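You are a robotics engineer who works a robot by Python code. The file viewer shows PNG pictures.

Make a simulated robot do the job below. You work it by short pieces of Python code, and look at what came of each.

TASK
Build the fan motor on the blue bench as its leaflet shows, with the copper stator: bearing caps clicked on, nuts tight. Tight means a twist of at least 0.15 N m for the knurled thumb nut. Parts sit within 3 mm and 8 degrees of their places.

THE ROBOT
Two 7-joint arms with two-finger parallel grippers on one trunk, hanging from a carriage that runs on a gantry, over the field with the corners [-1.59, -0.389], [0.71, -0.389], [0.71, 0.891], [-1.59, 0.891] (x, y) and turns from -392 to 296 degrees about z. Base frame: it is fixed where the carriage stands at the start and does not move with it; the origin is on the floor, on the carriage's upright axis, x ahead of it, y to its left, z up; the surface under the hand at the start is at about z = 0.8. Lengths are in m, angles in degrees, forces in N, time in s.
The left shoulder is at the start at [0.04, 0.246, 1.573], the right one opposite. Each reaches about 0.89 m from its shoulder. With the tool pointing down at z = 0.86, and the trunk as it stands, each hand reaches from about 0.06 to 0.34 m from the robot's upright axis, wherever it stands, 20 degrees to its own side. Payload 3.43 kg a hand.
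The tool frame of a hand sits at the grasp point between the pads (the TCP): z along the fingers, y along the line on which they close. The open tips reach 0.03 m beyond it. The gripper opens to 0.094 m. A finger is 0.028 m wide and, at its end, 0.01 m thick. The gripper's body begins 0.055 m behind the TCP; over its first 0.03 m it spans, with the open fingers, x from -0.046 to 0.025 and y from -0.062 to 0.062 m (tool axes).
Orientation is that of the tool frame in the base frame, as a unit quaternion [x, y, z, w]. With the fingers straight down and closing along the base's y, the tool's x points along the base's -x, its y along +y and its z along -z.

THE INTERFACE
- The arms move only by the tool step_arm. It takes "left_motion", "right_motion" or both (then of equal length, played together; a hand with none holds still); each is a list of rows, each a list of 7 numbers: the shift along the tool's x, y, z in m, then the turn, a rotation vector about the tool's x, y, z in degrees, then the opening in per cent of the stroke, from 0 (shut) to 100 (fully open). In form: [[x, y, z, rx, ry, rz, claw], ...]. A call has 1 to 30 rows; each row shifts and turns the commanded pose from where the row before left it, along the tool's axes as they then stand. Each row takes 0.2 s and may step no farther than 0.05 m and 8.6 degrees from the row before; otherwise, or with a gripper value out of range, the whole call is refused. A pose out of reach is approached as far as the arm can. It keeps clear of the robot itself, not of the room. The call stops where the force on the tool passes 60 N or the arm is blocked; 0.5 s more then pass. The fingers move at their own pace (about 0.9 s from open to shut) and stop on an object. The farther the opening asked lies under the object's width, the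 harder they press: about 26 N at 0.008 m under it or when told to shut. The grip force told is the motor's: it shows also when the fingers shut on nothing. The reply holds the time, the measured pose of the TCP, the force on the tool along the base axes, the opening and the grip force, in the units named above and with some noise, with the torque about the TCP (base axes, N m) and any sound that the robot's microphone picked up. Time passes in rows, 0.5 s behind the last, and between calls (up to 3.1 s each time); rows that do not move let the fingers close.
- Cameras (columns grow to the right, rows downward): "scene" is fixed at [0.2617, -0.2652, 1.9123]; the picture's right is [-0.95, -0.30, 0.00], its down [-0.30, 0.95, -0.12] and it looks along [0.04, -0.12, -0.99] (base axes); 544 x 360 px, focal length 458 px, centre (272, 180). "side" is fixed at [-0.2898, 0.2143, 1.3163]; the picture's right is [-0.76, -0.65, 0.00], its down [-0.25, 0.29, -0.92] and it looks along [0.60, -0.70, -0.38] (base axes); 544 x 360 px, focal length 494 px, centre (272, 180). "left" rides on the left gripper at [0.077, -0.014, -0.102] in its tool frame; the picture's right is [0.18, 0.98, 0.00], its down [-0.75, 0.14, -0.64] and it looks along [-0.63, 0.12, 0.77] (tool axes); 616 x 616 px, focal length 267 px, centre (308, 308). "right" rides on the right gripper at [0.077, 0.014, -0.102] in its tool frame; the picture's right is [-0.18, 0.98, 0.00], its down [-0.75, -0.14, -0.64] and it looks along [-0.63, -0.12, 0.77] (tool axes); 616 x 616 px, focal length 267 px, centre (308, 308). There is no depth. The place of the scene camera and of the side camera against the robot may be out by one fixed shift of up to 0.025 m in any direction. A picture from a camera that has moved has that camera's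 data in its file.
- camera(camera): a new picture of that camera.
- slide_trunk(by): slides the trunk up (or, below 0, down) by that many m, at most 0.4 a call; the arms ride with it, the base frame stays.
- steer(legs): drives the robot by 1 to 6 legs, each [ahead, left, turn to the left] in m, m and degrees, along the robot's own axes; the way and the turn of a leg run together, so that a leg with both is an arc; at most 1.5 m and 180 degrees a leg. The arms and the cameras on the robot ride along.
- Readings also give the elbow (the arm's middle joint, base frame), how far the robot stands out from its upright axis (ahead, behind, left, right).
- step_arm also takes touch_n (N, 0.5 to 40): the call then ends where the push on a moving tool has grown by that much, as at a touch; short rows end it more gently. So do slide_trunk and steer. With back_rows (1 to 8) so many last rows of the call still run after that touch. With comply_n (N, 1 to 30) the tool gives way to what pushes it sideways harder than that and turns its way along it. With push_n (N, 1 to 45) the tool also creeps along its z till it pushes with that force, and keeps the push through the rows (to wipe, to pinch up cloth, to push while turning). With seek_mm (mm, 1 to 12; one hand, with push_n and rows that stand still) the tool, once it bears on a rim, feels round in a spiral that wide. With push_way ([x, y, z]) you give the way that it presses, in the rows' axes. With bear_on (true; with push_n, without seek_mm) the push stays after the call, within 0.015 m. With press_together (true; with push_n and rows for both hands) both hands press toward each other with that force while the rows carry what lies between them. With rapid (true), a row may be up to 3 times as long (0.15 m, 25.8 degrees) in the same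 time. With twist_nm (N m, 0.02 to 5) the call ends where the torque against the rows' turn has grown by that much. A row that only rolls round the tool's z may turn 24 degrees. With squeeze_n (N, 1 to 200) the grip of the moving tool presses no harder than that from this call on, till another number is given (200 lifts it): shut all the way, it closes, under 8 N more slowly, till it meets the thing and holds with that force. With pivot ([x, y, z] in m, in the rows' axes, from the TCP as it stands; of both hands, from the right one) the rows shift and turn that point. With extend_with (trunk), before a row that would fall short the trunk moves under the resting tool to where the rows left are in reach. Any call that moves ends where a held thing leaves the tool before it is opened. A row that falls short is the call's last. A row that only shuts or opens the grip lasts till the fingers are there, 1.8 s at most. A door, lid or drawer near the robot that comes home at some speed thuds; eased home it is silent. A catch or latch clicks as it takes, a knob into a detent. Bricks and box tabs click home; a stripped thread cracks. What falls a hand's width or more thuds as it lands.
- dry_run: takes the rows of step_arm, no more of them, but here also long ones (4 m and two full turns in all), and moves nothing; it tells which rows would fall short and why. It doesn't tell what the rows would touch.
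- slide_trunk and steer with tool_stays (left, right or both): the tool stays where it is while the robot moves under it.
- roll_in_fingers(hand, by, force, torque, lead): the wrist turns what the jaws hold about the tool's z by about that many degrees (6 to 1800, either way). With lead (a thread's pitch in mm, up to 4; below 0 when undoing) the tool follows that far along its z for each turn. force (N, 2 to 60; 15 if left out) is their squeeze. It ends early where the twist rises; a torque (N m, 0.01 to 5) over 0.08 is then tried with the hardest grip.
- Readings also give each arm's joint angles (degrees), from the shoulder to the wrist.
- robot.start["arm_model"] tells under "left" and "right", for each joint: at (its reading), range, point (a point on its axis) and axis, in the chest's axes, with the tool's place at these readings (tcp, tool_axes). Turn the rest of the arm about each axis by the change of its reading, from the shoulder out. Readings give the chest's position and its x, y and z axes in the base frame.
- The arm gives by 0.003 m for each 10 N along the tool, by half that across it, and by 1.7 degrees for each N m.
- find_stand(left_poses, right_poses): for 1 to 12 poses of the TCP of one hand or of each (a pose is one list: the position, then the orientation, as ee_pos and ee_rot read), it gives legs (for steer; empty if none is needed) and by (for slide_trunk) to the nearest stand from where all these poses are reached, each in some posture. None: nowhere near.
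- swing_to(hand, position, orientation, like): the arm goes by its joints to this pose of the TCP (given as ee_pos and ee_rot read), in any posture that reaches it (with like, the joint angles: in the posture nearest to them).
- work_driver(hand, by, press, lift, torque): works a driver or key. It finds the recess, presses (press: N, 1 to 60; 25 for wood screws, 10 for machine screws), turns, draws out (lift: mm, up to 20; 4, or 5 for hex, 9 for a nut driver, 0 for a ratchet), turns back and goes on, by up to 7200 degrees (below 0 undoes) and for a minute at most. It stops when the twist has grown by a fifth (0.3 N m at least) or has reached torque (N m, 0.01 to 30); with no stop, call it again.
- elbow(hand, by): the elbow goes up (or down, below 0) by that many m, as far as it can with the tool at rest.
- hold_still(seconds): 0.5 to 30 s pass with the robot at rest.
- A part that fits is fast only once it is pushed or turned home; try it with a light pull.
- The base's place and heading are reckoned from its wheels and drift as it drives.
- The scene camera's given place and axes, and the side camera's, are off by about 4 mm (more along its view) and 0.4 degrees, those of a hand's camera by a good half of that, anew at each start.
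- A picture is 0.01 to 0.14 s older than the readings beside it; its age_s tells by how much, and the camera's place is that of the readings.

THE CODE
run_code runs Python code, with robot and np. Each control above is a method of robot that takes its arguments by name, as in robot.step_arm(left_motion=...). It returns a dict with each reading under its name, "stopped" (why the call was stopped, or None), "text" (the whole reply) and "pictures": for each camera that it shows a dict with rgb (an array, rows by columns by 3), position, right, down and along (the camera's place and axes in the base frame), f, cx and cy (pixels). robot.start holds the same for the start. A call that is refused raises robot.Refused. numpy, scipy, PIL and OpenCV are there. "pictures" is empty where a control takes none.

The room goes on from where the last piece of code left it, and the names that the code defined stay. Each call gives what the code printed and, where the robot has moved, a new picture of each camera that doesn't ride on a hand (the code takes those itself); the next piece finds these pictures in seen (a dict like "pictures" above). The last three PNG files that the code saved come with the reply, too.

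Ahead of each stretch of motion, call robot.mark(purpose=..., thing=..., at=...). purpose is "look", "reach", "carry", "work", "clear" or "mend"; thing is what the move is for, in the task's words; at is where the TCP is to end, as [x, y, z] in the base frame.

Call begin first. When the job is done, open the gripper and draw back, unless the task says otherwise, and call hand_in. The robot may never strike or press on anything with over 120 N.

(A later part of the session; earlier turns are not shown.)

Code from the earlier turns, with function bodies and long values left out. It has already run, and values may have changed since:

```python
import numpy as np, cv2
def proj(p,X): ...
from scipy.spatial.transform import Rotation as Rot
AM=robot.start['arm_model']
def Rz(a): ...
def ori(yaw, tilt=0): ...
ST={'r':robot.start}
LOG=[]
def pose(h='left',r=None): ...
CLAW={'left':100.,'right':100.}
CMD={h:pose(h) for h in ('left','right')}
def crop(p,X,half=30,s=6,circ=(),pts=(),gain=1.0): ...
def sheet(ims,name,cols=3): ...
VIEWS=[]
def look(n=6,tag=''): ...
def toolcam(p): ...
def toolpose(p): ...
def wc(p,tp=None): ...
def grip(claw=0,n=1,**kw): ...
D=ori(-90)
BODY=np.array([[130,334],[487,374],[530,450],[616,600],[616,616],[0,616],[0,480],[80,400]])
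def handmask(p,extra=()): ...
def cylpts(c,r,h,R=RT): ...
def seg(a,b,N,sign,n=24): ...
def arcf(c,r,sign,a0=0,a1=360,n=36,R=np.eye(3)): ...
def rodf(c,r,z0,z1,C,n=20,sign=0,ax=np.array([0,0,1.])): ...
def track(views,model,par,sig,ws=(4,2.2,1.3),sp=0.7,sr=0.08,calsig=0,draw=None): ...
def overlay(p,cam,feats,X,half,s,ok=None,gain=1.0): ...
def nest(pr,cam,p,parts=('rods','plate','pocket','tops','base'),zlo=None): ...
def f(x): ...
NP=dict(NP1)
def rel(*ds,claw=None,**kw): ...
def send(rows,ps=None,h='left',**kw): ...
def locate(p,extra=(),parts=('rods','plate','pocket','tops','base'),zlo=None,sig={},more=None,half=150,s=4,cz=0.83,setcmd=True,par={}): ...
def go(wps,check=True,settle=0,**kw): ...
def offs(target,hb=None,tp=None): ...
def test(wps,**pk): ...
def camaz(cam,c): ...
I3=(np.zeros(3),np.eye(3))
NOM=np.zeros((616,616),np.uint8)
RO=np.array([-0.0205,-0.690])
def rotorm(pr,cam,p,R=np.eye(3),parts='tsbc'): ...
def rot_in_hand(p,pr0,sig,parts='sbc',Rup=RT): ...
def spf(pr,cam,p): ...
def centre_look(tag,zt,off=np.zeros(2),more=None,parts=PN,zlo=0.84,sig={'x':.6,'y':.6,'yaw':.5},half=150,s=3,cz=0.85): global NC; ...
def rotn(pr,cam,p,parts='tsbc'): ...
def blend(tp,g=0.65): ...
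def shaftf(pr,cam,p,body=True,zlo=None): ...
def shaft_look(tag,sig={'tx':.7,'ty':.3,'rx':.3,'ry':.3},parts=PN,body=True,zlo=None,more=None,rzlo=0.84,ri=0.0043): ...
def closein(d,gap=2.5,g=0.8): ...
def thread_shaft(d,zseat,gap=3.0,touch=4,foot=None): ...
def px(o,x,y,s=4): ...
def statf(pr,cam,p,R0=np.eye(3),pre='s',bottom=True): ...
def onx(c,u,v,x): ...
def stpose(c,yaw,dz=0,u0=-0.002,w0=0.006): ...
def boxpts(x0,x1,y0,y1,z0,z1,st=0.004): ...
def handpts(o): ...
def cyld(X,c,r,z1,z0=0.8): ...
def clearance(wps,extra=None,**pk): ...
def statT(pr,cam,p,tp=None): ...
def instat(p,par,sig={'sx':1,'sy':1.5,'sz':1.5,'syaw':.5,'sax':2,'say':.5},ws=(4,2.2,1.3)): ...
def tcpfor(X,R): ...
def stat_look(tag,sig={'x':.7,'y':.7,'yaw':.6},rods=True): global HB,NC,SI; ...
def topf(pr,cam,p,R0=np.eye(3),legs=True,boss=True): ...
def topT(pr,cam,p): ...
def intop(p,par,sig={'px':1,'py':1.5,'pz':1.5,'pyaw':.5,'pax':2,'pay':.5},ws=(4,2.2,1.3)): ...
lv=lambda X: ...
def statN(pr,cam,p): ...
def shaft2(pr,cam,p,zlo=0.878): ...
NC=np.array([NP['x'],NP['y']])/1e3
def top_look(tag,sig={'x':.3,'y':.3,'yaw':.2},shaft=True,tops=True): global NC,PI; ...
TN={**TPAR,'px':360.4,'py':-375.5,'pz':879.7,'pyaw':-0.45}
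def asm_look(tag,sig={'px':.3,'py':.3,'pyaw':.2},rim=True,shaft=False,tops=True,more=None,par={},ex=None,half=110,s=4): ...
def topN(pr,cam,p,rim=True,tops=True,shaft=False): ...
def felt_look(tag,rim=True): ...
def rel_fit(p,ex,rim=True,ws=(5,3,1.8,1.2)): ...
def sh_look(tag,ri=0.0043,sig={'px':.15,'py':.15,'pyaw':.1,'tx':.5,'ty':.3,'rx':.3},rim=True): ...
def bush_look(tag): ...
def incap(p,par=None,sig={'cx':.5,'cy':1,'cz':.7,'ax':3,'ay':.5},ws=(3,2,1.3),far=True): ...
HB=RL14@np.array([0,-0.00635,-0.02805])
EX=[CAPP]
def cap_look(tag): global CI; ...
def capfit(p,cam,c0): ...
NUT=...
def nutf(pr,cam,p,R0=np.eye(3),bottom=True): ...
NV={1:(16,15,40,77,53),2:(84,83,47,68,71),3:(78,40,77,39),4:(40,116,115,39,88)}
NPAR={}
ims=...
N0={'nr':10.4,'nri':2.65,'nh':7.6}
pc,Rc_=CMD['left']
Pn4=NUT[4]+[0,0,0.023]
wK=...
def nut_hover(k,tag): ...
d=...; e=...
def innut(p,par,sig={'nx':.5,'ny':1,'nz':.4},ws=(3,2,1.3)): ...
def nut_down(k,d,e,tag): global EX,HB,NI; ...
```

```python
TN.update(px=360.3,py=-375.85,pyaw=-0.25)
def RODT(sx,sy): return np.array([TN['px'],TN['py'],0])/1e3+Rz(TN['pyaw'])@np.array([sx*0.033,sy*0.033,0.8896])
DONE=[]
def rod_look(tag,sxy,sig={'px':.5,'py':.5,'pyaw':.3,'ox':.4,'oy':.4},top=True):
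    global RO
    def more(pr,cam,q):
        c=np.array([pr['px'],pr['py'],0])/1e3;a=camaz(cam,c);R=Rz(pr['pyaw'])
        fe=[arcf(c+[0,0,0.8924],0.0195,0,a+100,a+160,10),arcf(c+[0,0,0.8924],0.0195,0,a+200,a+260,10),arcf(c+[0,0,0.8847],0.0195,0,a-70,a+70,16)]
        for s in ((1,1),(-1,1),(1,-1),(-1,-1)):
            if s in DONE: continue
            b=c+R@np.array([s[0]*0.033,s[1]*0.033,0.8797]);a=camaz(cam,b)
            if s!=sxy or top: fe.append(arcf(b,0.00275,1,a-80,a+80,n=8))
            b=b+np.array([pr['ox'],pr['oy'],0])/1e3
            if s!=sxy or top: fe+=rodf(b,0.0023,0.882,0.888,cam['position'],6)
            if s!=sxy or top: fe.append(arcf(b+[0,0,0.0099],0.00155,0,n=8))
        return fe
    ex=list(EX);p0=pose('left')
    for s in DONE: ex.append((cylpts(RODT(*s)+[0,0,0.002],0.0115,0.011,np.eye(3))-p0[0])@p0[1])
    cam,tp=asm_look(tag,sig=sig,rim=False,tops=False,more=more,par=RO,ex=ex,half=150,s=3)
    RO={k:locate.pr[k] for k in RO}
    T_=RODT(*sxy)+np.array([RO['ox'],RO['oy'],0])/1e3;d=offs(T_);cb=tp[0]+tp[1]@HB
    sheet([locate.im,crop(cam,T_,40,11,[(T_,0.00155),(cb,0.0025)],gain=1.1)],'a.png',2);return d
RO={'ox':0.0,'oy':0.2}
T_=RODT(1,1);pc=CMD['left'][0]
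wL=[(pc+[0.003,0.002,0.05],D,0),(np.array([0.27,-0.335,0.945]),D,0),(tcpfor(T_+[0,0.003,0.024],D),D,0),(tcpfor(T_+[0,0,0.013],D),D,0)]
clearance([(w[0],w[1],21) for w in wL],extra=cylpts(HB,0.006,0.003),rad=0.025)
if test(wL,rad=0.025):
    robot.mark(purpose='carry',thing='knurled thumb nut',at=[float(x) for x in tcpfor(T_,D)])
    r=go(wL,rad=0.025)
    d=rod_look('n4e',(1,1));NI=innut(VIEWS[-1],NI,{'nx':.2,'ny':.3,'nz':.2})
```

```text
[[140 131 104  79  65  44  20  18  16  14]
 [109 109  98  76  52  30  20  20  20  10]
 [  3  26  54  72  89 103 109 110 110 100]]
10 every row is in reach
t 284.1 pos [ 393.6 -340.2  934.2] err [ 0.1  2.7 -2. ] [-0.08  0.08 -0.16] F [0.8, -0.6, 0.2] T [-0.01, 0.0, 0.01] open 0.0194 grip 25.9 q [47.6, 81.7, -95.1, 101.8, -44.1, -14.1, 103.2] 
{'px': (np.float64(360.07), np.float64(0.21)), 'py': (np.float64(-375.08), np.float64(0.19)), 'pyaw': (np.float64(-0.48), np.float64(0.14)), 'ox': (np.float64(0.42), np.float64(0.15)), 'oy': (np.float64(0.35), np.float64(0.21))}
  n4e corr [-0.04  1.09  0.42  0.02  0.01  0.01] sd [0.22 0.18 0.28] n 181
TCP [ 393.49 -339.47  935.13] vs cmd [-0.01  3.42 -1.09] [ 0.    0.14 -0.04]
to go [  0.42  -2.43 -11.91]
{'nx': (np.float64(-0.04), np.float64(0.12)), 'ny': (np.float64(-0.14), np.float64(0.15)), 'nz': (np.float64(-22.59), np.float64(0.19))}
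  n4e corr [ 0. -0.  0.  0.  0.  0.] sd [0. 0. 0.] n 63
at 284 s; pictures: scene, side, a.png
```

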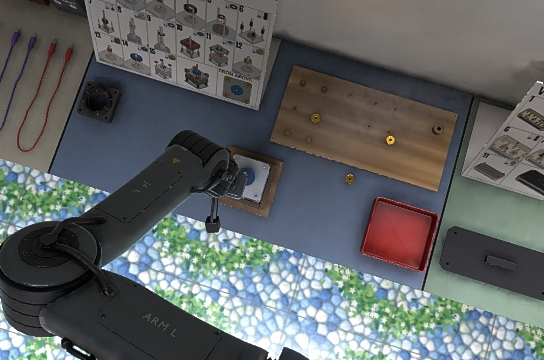

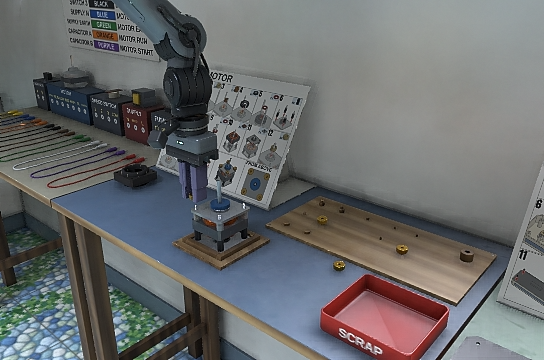

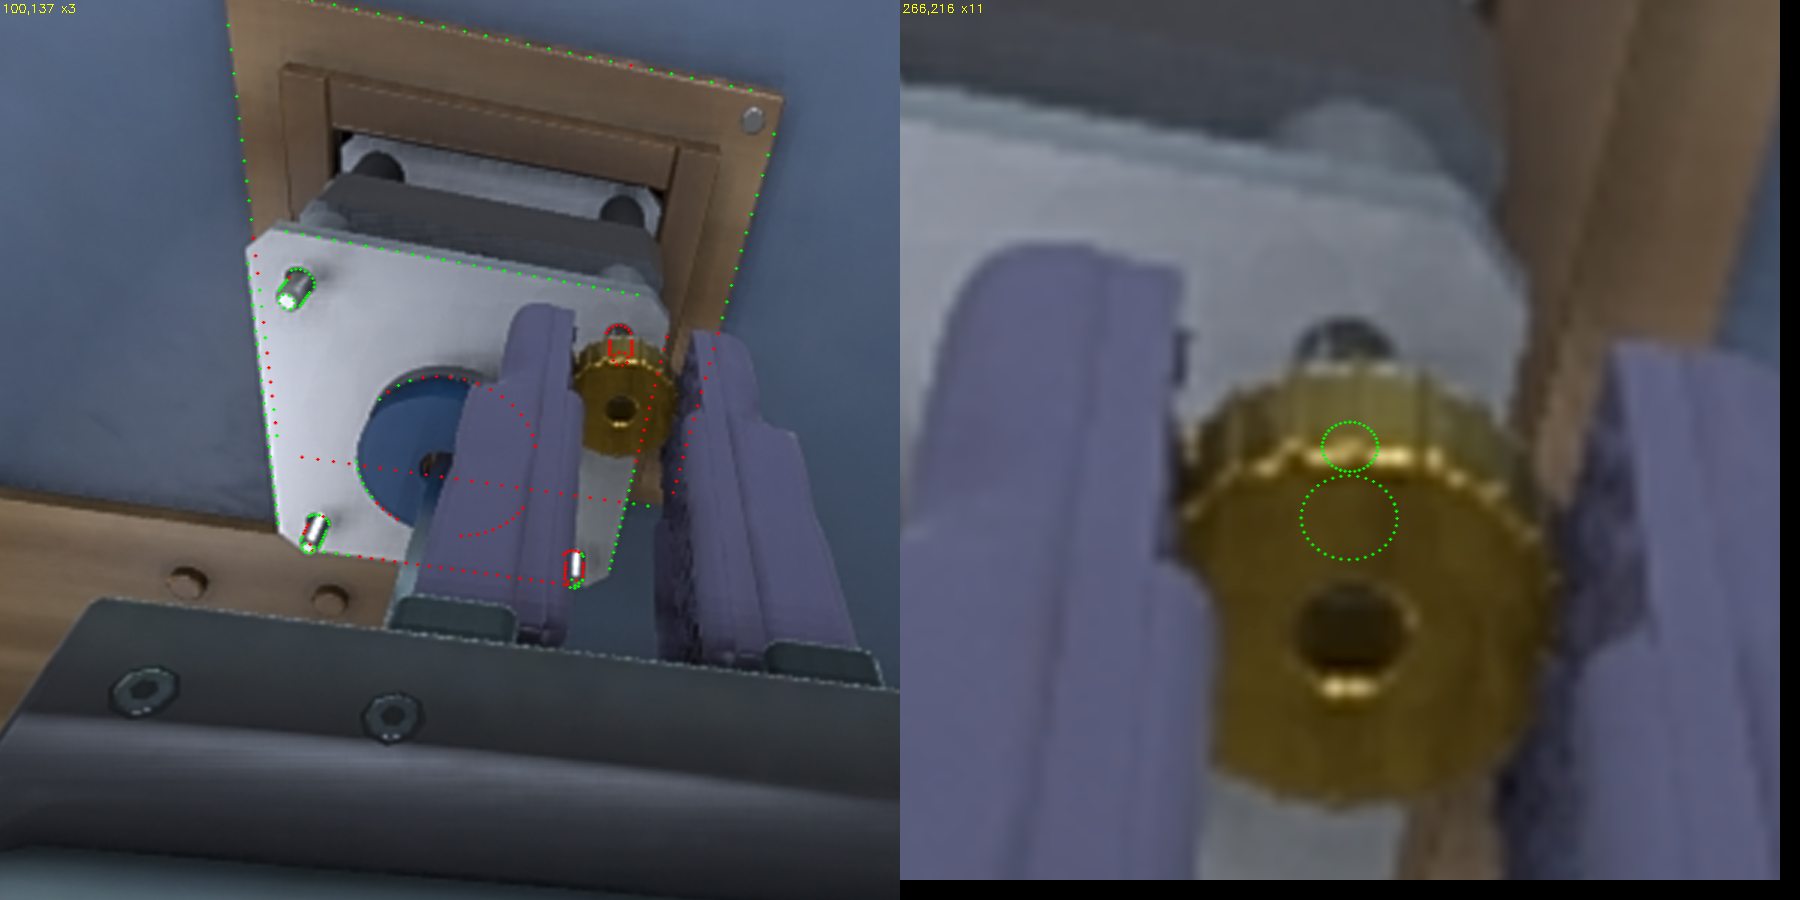

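```python
def topN(pr,cam,p,rim=True,tops=True,shaft=False):
    R=Rz(pr['pyaw']);c=np.array([pr['px'],pr['py'],pr['pz']])/1e3;Q=lambda x,y,z:c+R@np.array([x,y,z])/1e3
    fe=[];C=R.T@(cam['position']-c)*1e3;h=pr['ph'];C0=np.round(R.T@(p['position']-np.array([.3604,-.3756,.88]))*1e3)
    for N in ([1,0,0],[-1,0,0],[0,-1,0],[0,1,0]):
        N=np.array(N);T_=np.array([-N[1],N[0],0]);z=-5 if C0@N>h+3 else 0
        fe.append(seg(Q(*(N*h+T_*35)[:2],z),Q(*(N*h-T_*35)[:2],z),R@N,0,24))
    return fe
def asmf(pr,cam,q,skip=()):
    c=np.array([pr['px'],pr['py'],0])/1e3;a=camaz(cam,c);R=Rz(pr['pyaw']);cc=c+np.array([pr['kx'],pr['ky'],0])/1e3
    fe=topN(pr,cam,q)+[arcf(cc+[0,0,pr['kz']/1e3],0.0195,0,a+100,a+160,10),arcf(cc+[0,0,pr['kz']/1e3],0.0195,0,a+200,a+260,10),arcf(cc+[0,0,pr['kz']/1e3-0.0077],0.0195,0,a-70,a+70,16)]
    for s in ((1,1),(-1,1),(1,-1),(-1,-1)):
        if s in skip: continue
        b=c+R@np.array([s[0]*0.033,s[1]*0.033,0.8797]);a=camaz(cam,b)
        fe.append(arcf(b,0.00275,1,a-80,a+80,n=8))
        b=b+np.array([pr['ox'],pr['oy'],0])/1e3
        fe+=rodf(b,0.0023,0.882,0.888,cam['position'],6)+[arcf(b+[0,0,0.0099],0.00155,0,n=8)]
    return fe+nest(pr,cam,q,('base',))[1:3]+nest(pr,cam,q,('base',))[3:]+nest(pr,cam,q,('base',))[:1]
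def lightmask(p,extra=(),done=()):
    m=np.zeros((616,616),np.uint8);cv2.fillPoly(m,[BODY],1);tc_=toolcam(p);o=p['open']/2
    for s in (1,-1):
        for (z0,z1,t,xw,i) in ((0.031,0.004,0.011,0.0142,0),(0.005,-0.055,0.019,0.015,-0.0015)):
            q=proj(tc_,[[x,s*(o+d),z] for x in (xw,-xw) for d in (i,t) for z in (z0,z1)]);cv2.fillConvexPoly(m,cv2.convexHull(np.round(q).astype(np.int32)),1)
    for X in extra: cv2.fillConvexPoly(m,cv2.convexHull(np.round(proj(tc_,X)).astype(np.int32)),1)
    c=wc(p)
    for X in [cylpts(RODT(*s)+[0,0,0.0015],0.011,0.011,np.eye(3)) for s in done]+[cylpts([0.3605,-0.3757,0.941],0.005,0.048,np.eye(3))]: cv2.fillConvexPoly(m,cv2.convexHull(np.round(proj(c,X)).astype(np.int32)),1)
    return cv2.dilate(m,np.ones((3,3),np.uint8))
AS={**NP,**TN,'px':360.2,'py':-375.7,'pyaw':-0.35,'ox':0,'oy':0.2,'kx':0,'ky':0,'kz':892.3}
vs=[(q,lightmask(q,EX if q['tag'][0]=='n' else []),toolpose(q)) for q in VIEWS if q['tag'] in ('cb8','n4e')]
pr,cs=track(vs,asmf,AS,{'px':.5,'py':.5,'pyaw':.3,'ox':.4,'oy':.4,'kx':.3,'ky':.3,'kz':.4},ws=(3,1.8,1.2),sp=0.8,sr=0.06)
AS=pr;TN.update({k:AS[k] for k in ('px','py','pyaw')})
cam,tp=cs[-1];VIEWS[-1]['tp']=tp;CMD['left']=(tp[0],CMD['left'][1])
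T_=RODT(1,1)+np.array([AS['ox'],AS['oy'],0])/1e3;d=offs(T_)
sheet([overlay(v[0],c[0],asmf(pr,c[0],v[0]),[*NC,0.88],110,4,e[2],gain=1.2) for v,c,e in zip(vs,cs,track.E)],'a.png',2)
```

```text
{'px': (np.float64(359.85), np.float64(0.14)), 'py': (np.float64(-374.89), np.float64(0.12)), 'pyaw': (np.float64(-0.44), np.float64(0.1)), 'ox': (np.float64(0.5), np.float64(0.1)), 'oy': (np.float64(0.31), np.float64(0.15)), 'kx': (np.float64(-0.01), np.float64(0.13)), 'ky': (np.float64(-0.09), np.float64(0.22)), 'kz': (np.float64(892.59), np.float64(0.23))}
  cb8 corr [-0.44  1.53  0.12  0.03  0.03 -0.  ] sd [0.15 0.12 0.16] n 219
  n4e corr [-0.22  1.18  0.46  0.01 -0.01 -0.01] sd [0.17 0.16 0.24] n 189
to go [  0.42  -2.35 -11.95]
at 284 s; pictures: a.png
```

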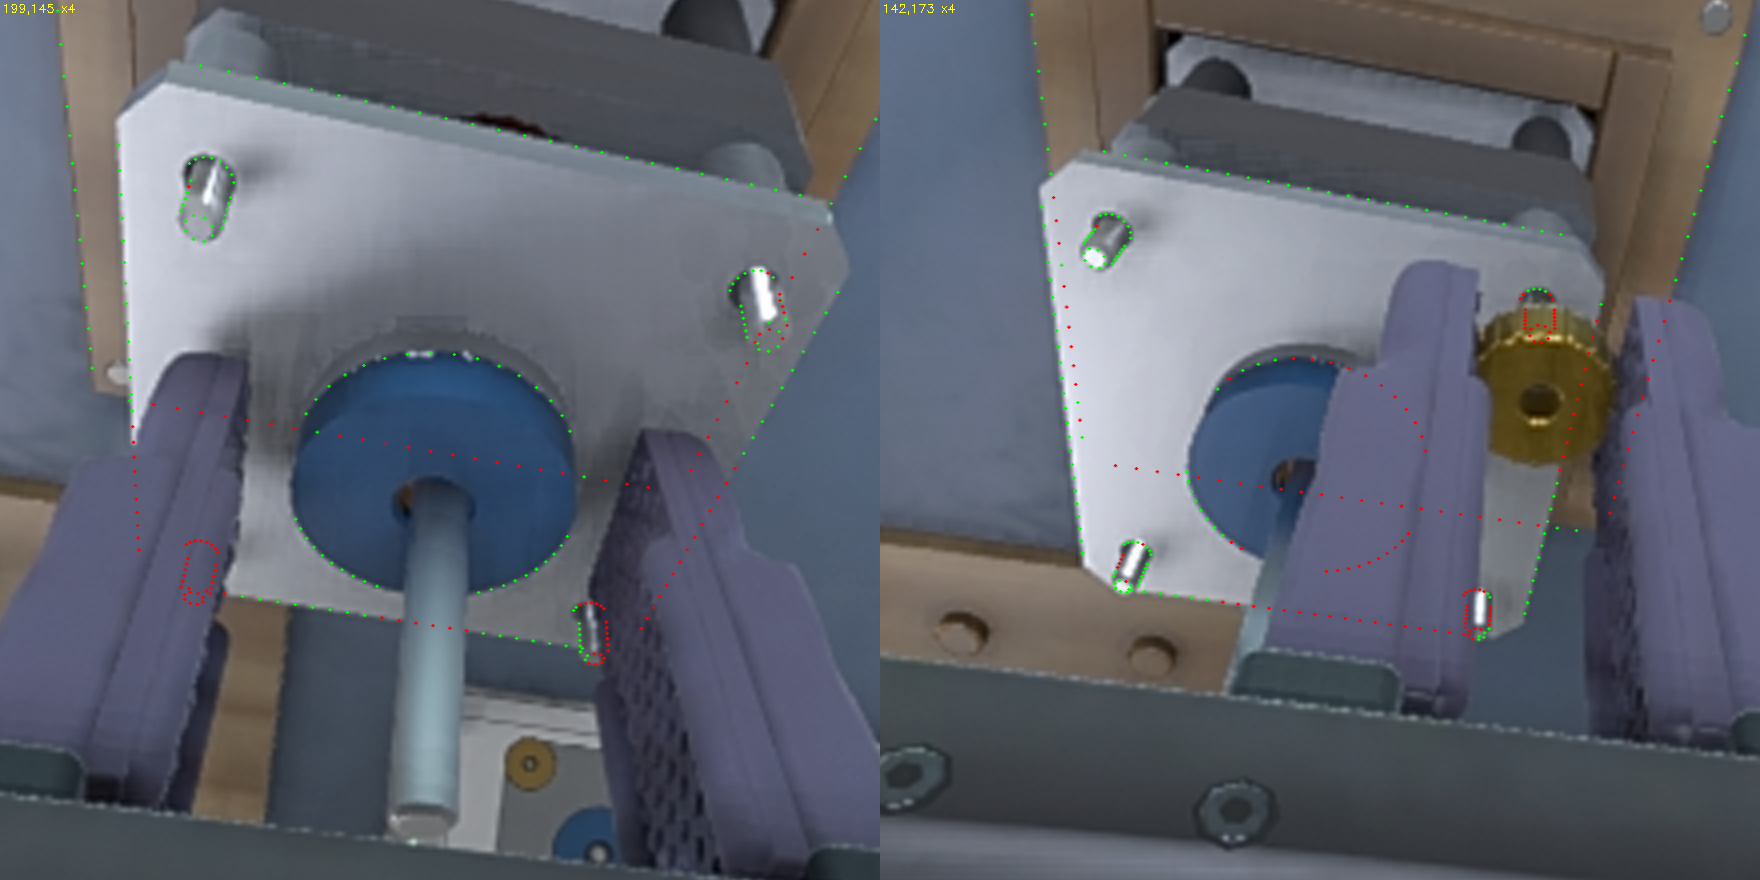

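```python
def basef(q):
    if '_bf' not in q:
        c=wc(q);hull=cv2.convexHull(proj(c,boxpts(0.3604-0.045,0.3604+0.045,-0.3756-0.045,-0.3756+0.045,0.812,0.881,0.1)).astype(np.float32));out=[]
        for f in nest(NP,c,q,('base',)):
            k=np.array([cv2.pointPolygonTest(hull,(float(u),float(v)),True)<-4 for u,v in proj(c,f[0])])
            if k.any(): out.append((f[0][k],f[1][k],f[2][k],f[3]))
        q['_bf']=out
    return q['_bf']
def asmf(pr,cam,q,skip=()):
    c=np.array([pr['px'],pr['py'],0])/1e3;a=camaz(cam,c);R=Rz(pr['pyaw']);cc=c+np.array([pr['kx'],pr['ky'],0])/1e3
    fe=topN(pr,cam,q)+[arcf(cc+[0,0,pr['kz']/1e3],0.0195,0,a+100,a+160,10),arcf(cc+[0,0,pr['kz']/1e3],0.0195,0,a+200,a+260,10),arcf(cc+[0,0,pr['kz']/1e3-0.0077],0.0195,0,a-70,a+70,16)]
    for s in ((1,1),(-1,1),(1,-1),(-1,-1)):
        if s in skip: continue
        b=c+R@np.array([s[0]*0.033,s[1]*0.033,0.8797]);a=camaz(cam,b)
        fe.append(arcf(b,0.00275,1,a-80,a+80,n=8))
        b=b+np.array([pr['ox'],pr['oy'],0])/1e3
        fe+=rodf(b,0.0023,0.882,0.888,cam['position'],6)+[arcf(b+[0,0,0.0099],0.00155,0,n=8)]
    return fe+basef(q)
def rod_look(tag,sxy,sig={'px':.3,'py':.3,'pyaw':.2,'ox':.1,'oy':.1},held=True,setcmd=True):
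    global AS
    p=look(tag=tag);m=lambda a,b,c:asmf(a,b,c,DONE)
    ex=EX if held else []
    pr,cs=track([(p,lightmask(p,ex,DONE+([] if held else [sxy])),toolpose(p))],m,AS,sig,ws=(4,2.2,1.3),sp=0.8,sr=0.06)
    AS=pr;TN.update({k:AS[k] for k in ('px','py','pyaw')});cam,tp=cs[0];p['tp']=tp;rod_look.cam=cam
    rod_look.e=(tp[0]-CMD['left'][0])*1e3
    print('TCP',np.round(tp[0]*1e3,2),'vs cmd',np.round(rod_look.e,2),'axis tilt',np.round(np.degrees(tp[1][:2,2]),2))
    if setcmd: CMD['left']=(tp[0],CMD['left'][1])
    T_=RODT(*sxy)+np.array([AS['ox'],AS['oy'],0])/1e3;d=offs(T_);cb=tp[0]+tp[1]@HB;rod_look.T=T_
    sheet([overlay(p,cam,m(pr,cam,p),(np.r_[NC,0.88]+T_)/2,140,3,track.E[0][2],gain=1.1),crop(cam,T_,38,11,[(T_,0.00155),(cb,0.0025)] if held else [],gain=1.1)],'a.png',2);return d
r=rel((0.25,-0.9,-5),(0.15,-0.5,-4.2))
d=rod_look('n4f',(1,1))
```

```text
t 284.9 pos [ 392.8 -343.4  925.5] err [-0.9 -2.6 -0.5] [-0.08  0.08 -0.16] F [-0.7, 0.0, 0.6] T [0.02, 0.01, 0.03] open 0.0194 grip 26.5 q [47.0, 80.3, -95.2, 100.1, -43.4, -14.0, 102.9] 
{'px': (np.float64(359.95), np.float64(0.18)), 'py': (np.float64(-374.86), np.float64(0.16)), 'pyaw': (np.float64(-0.5), np.float64(0.12)), 'ox': (np.float64(0.51), np.float64(0.08)), 'oy': (np.float64(0.31), np.float64(0.09))}
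  n4f corr [-0.25  1.37  0.71  0.01  0.   -0.  ] sd [0.2  0.16 0.23] n 180
TCP [ 393.12 -342.33  926.34] vs cmd [-0.59 -1.56  0.37] axis tilt [-0.12 -0.03]
to go [ 0.75  0.62 -3.13]
at 285 s; pictures: scene, side, a.png
```

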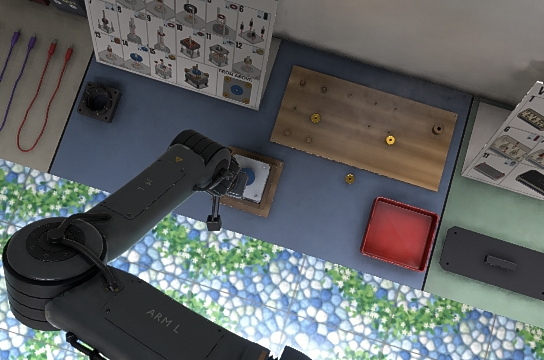

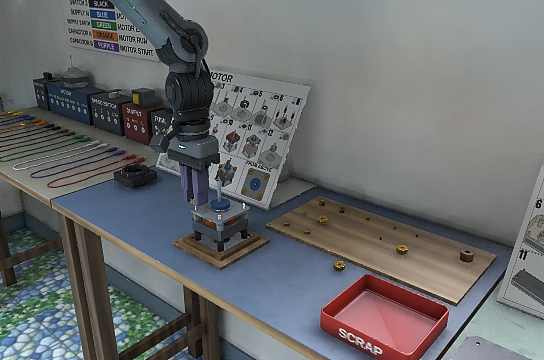

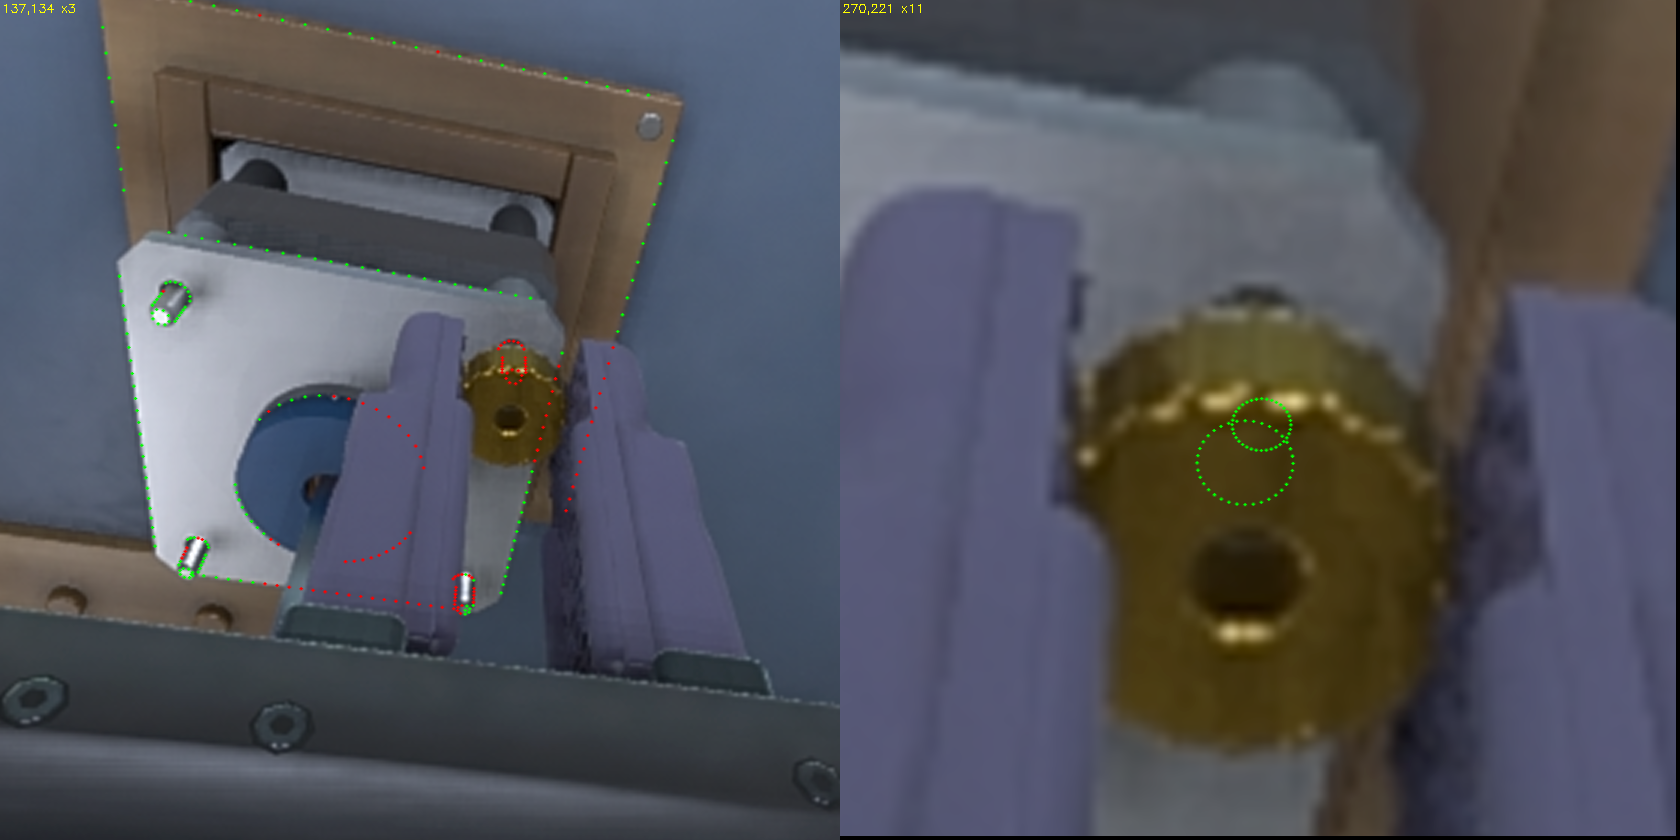

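```python
r=rel((0.55,0.4,-0.8),(0,0,-1.2),(0,0,-1.2),(0,0,-1.2),(0,0,-1.2),(0,0,-1.3),(0,0,-1.5),(0,0,-1.5),(0,0,-1.5),(0,0,-1.5),touch_n=3)
d=rod_look('n4g',(1,1));NI=innut(VIEWS[-1],NI,{'nx':.2,'ny':.3,'nz':.2})
```

```text
t 286.8 pos [ 393.6 -343.6  921.4] err [0. 0. 0.] [-0.08  0.08 -0.  ] F [0.9, 1.3, -1.0] T [-0.04, 0.0, -0.03] open 0.0194 grip 26.1 q [46.6, 79.8, -95.3, 99.4, -42.9, -13.9, 102.6] STOP
   > stopped in row 7 (left hand): the force on the tool changed by as much as was asked; the commanded pose now lies on the row's line, as far along as the tool got
{'px': (np.float64(360.02), np.float64(0.18)), 'py': (np.float64(-374.82), np.float64(0.16)), 'pyaw': (np.float64(-0.49), np.float64(0.12)), 'ox': (np.float64(0.51), np.float64(0.08)), 'oy': (np.float64(0.32), np.float64(0.09))}
  n4g corr [-0.15  1.    0.82  0.01  0.   -0.01] sd [0.19 0.16 0.23] n 179
TCP [ 393.87 -342.3   922.23] vs cmd [0.27 1.3  0.83] axis tilt [-0.1  -0.01]
to go [0.05 0.65 0.99]
{'nx': (np.float64(0.02), np.float64(0.12)), 'ny': (np.float64(-0.23), np.float64(0.14)), 'nz': (np.float64(-22.56), np.float64(0.19))}
  n4g corr [ 0. -0.  0.  0.  0.  0.] sd [0. 0. 0.] n 65
at 287 s; pictures: scene, side, a.png
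```

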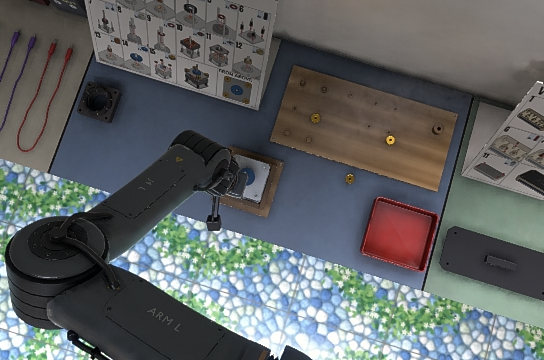

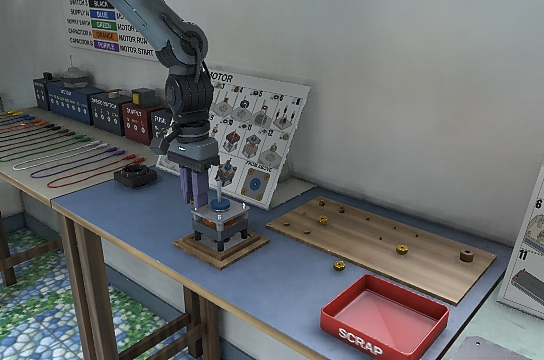

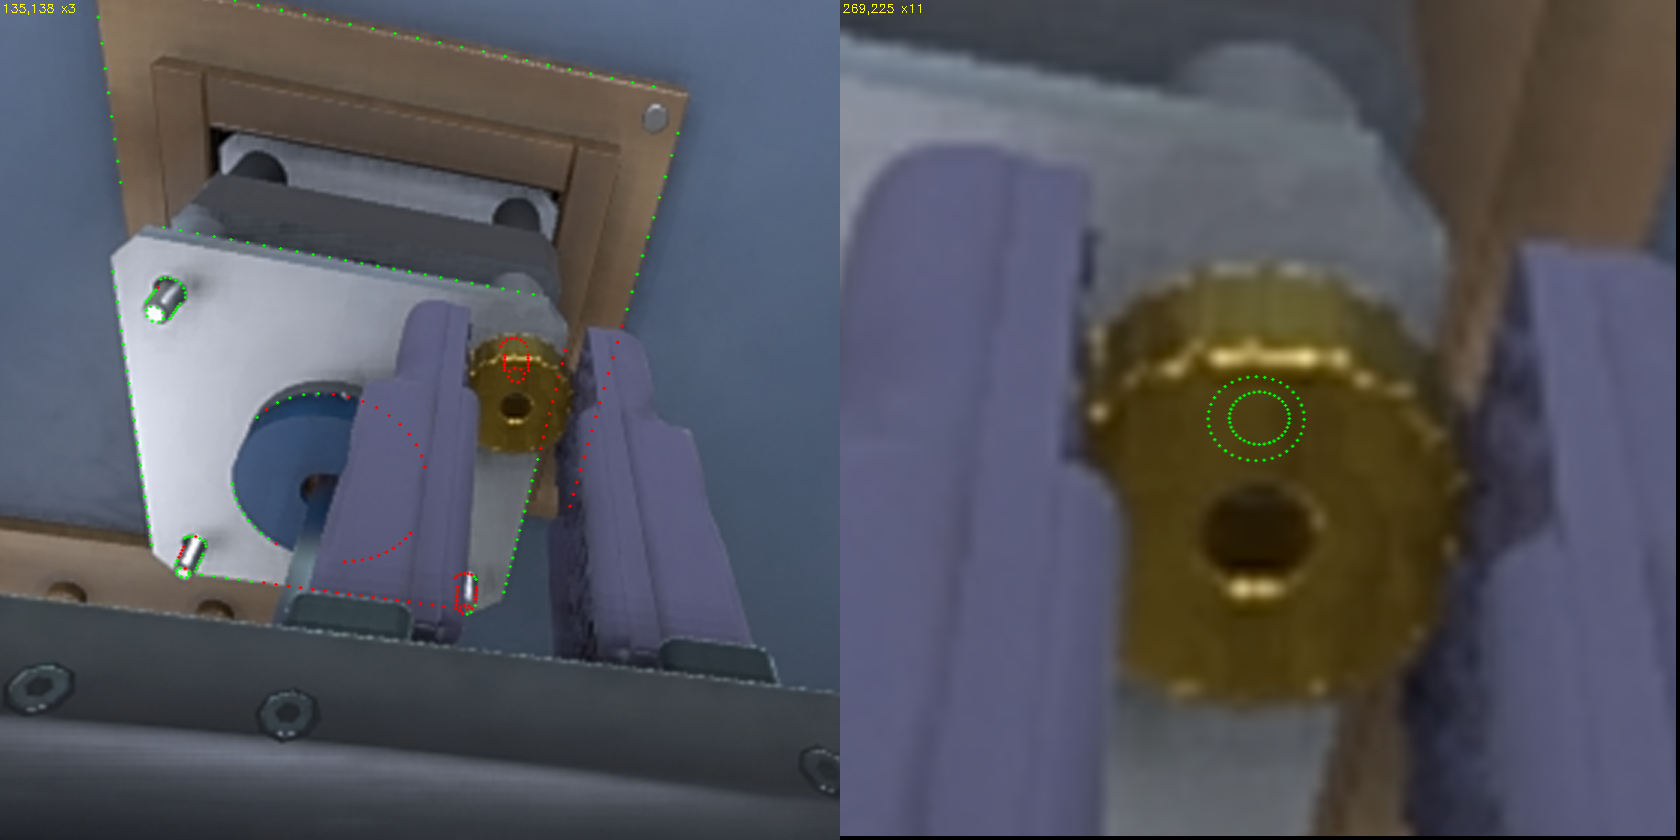

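```python
print([l for l in ST['r']['text'].split('\n') if 'allow' in l],AM['left']['range'])
sh=[float(x) for x in CMD['left'][1].T@np.array([0.0,0.0005,0])]
rows=[[*sh,0,0,0,0],[0,0,0,0,0,12,0]]+[[0,0,0,0,0,19.5,0]]*8+[[0,0,0,0,0,12,0]]
print(robot.dry_run(left_motion=rows+[[0,0,0,0,0,18,0]]*5)['text'][:300])
robot.mark(purpose='work',thing='knurled thumb nut',at=[0.3939,-0.3417,0.9135])
r=send(rows,None,push_n=4,twist_nm=0.12)
print(r['text'])
d=rod_look('n4h',(1,1));NI=innut(VIEWS[-1],NI,{'nx':.2,'ny':.3,'nz':.4})
```

```text
["left joints allow a turn about the tool's z of: [280.0, -70.0]"] [[-66.0, 170.0], [-23.0, 147.0], [-147.0, 147.0], [2.0, 144.0], [-84.0, 84.0], [-115.0, 115.0], [-172.0, 172.0]]
every row is in reach
t 289.4 pos [ 393.4 -343.3  916.4] err [0. 0. 0.] [0. 0. 0.] F [-1.1, 2.2, 4.2] T [0.02, 0.03, 0.07] open 0.0194 grip 25.9 q [50.2, 78.9, -100.2, 98.6, -41.8, -13.7, -77.0] 
time: 289.4
left_ee_pos: [0.3934, -0.3433, 0.9164]
left_ee_rot: [-0.706, 0.708, 0.001, 0.003]
left_wrist_force: [-1.1, 2.2, 4.2]
left_ft_torque: [0.02, 0.03, 0.07]
left_opening: 0.0194
left_grasp_force: 25.9
left_joint angles: [50.2, 78.9, -100.2, 98.6, -41.8, -13.7, -77.0]
left_elbow: [0.4729, -0.1684, 1.395]
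right_ee_pos: [-0.4074, -0.3773, 1.0669]
right_ee_rot: [0.689, 0.704, -0.12, 0.126]
right_wrist_force: [0.3, 0.1, -0.6]
right_ft_torque: [0.0, 0.05, 0.03]
right_opening: 0.0937
right_grasp_force: 0.0
right_joint angles: [2.5, 76.2, -32.9, 139.0, -61.9, -45.9, 128.8]
right_elbow: [-0.6698, -0.1529, 1.3665]
left joints allow a turn about the tool's z of: [90.0, -250.0]
trunk travel left (down, up): [-0.614, 0.167]
robot x, y, heading: [-0.1019, -0.0694, -88.7]
stands out: [0.386, 0.094, 0.638, 0.648]
chest position: [-0.1021, -0.0723, 1.4608]
chest axes: [[0.0205, -0.9998, -0.0001], [0.9998, 0.0205, 0.0001], [-0.0001, -0.0001, 1.0]]
{'px': (np.float64(360.3), np.float64(0.16)), 'py': (np.float64(-375.77), np.float64(0.12)), 'pyaw': (np.float64(-0.5), np.float64(0.1)), 'ox': (np.float64(0.5), np.float64(0.09)), 'oy': (np.float64(0.3), np.float64(0.08))}
  n4h corr [-0.8   0.34  0.49 -0.05  0.    0.01] sd [0.17 0.14 0.18] n 205
TCP [ 393.9  -342.38  916.54] vs cmd [0.5  0.92 0.14] axis tilt [0.19 0.17]
to go [ 0.01 -0.59  6.67]
{'nx': (np.float64(-0.04), np.float64(0.13)), 'ny': (np.float64(0.1), np.float64(0.2)), 'nz': (np.float64(-22.97), np.float64(0.31))}
  n4h corr [-0.  0. -0. -0. -0. -0.] sd [0. 0. 0.] n 61
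at 289 s; pictures: scene, side, a.png
```

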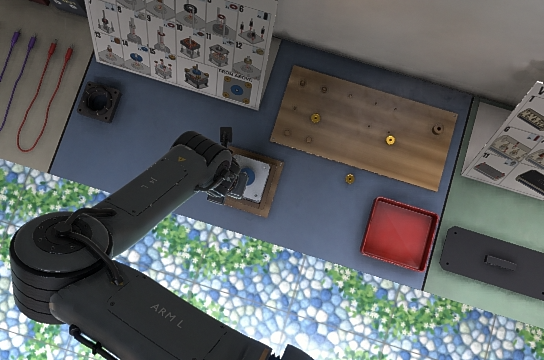

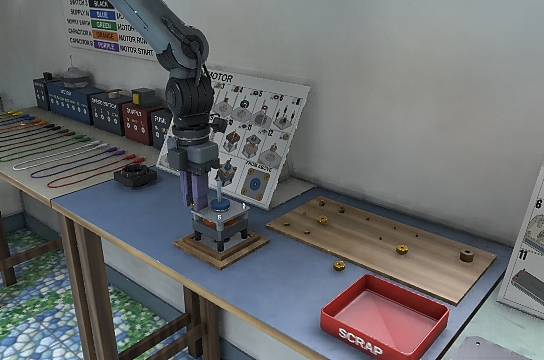

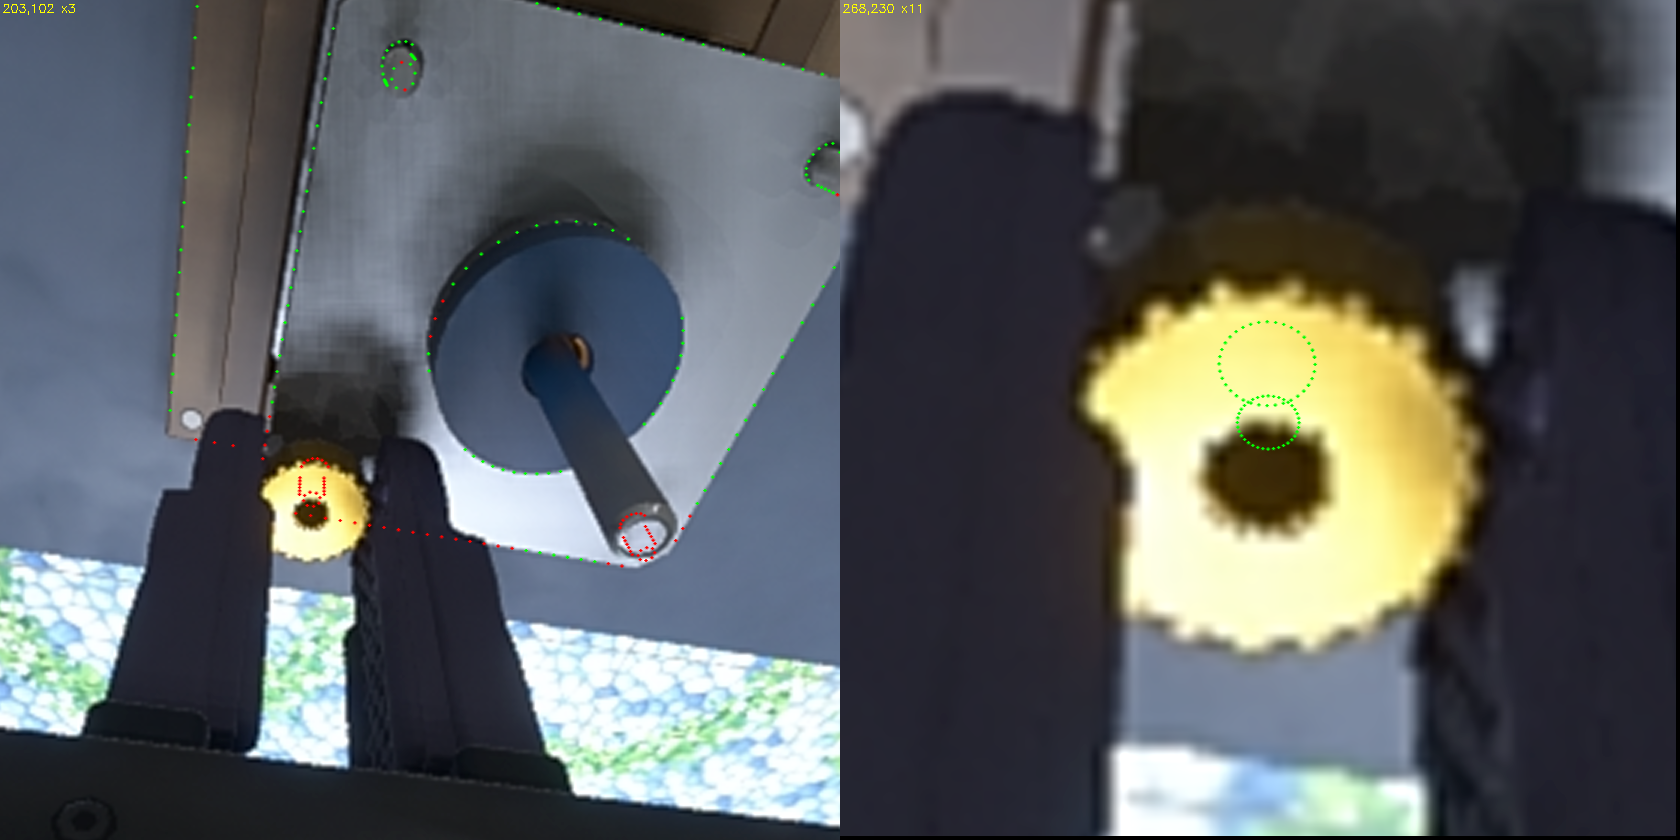

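```python
def roll(by=1800,force=15,torque=0.22,lead=0.8):
    r=robot.roll_in_fingers(hand='left',by=by,force=force,torque=torque,lead=lead);ST['r']=r;LOG.append(r['text'])
    CMD['left']=pose('left',r);CLAW['left']=r['left_opening']/0.094*100
    print('\n'.join(l for l in r['text'].split('\n') if not l.startswith(('right','chest','robot x','stands','trunk'))));return r
r=roll()
def nut_seat(tag,sxy):
    d=rod_look(tag,sxy,held=False,sig={'px':.5,'py':.5,'pyaw':.5,'ox':.1,'oy':.1});p=VIEWS[-1];T_=rod_look.T*1e3
    pr,cs=track([(p,lightmask(p,[],[]),p['tp'])],nutf,{**N0,'nx':T_[0],'ny':T_[1],'nz':891.5},{'nx':.3,'ny':.15,'nz':2},ws=(4,2.5,1.5),sp=0.01,sr=0.001)
    im=overlay(p,cs[0][0],nutf(pr,cs[0][0],p),rod_look.T,36,11,track.E[0][2],gain=1.3)
    sheet([crop(rod_look.cam,rod_look.T,132,3,gain=1.3),im],'b.png',2);return pr
pr=nut_seat('n4i',(1,1))
```

```text
time: 353.1
left_ee_pos: [0.3934, -0.3425, 0.9131]
left_ee_rot: [-0.171, 0.985, 0.0, 0.002]
left_wrist_force: [0.7, 0.0, -0.4]
left_mean force: [-0.08, -0.16, -0.11]
left_ft_torque: [-0.02, 0.0, -0.01]
left_opening: 0.0306
left_grasp_force: 0.1
left_joint angles: [25.7, 78.4, -71.7, 97.7, -45.8, -16.1, -150.8]
left_elbow: [0.4707, -0.1501, 1.3777]
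fingers rolled: 671.0
strokes: 8
{'px': (np.float64(359.16), np.float64(0.16)), 'py': (np.float64(-375.57), np.float64(0.16)), 'pyaw': (np.float64(-0.26), np.float64(0.09)), 'ox': (np.float64(0.57), np.float64(0.06)), 'oy': (np.float64(0.21), np.float64(0.08))}
  n4i corr [-0.96  0.47  0.88  0.    0.04  0.  ] sd [0.17 0.18 0.15] n 222
TCP [ 393.4  -342.54  914.32] vs cmd [ 0.   -0.04  1.22] axis tilt [0.16 0.07]
to go [-0.74 -0.    8.9 ]
{'nx': (np.float64(392.97), np.float64(0.22)), 'ny': (np.float64(-342.61), np.float64(0.12)), 'nz': (np.float64(893.31), np.float64(0.38))}
  n4i corr [-0.  0. -0.  0.  0. -0.] sd [0.01 0.01 0.01] n 73
at 353 s; pictures: scene, side, a.png, b.png
```

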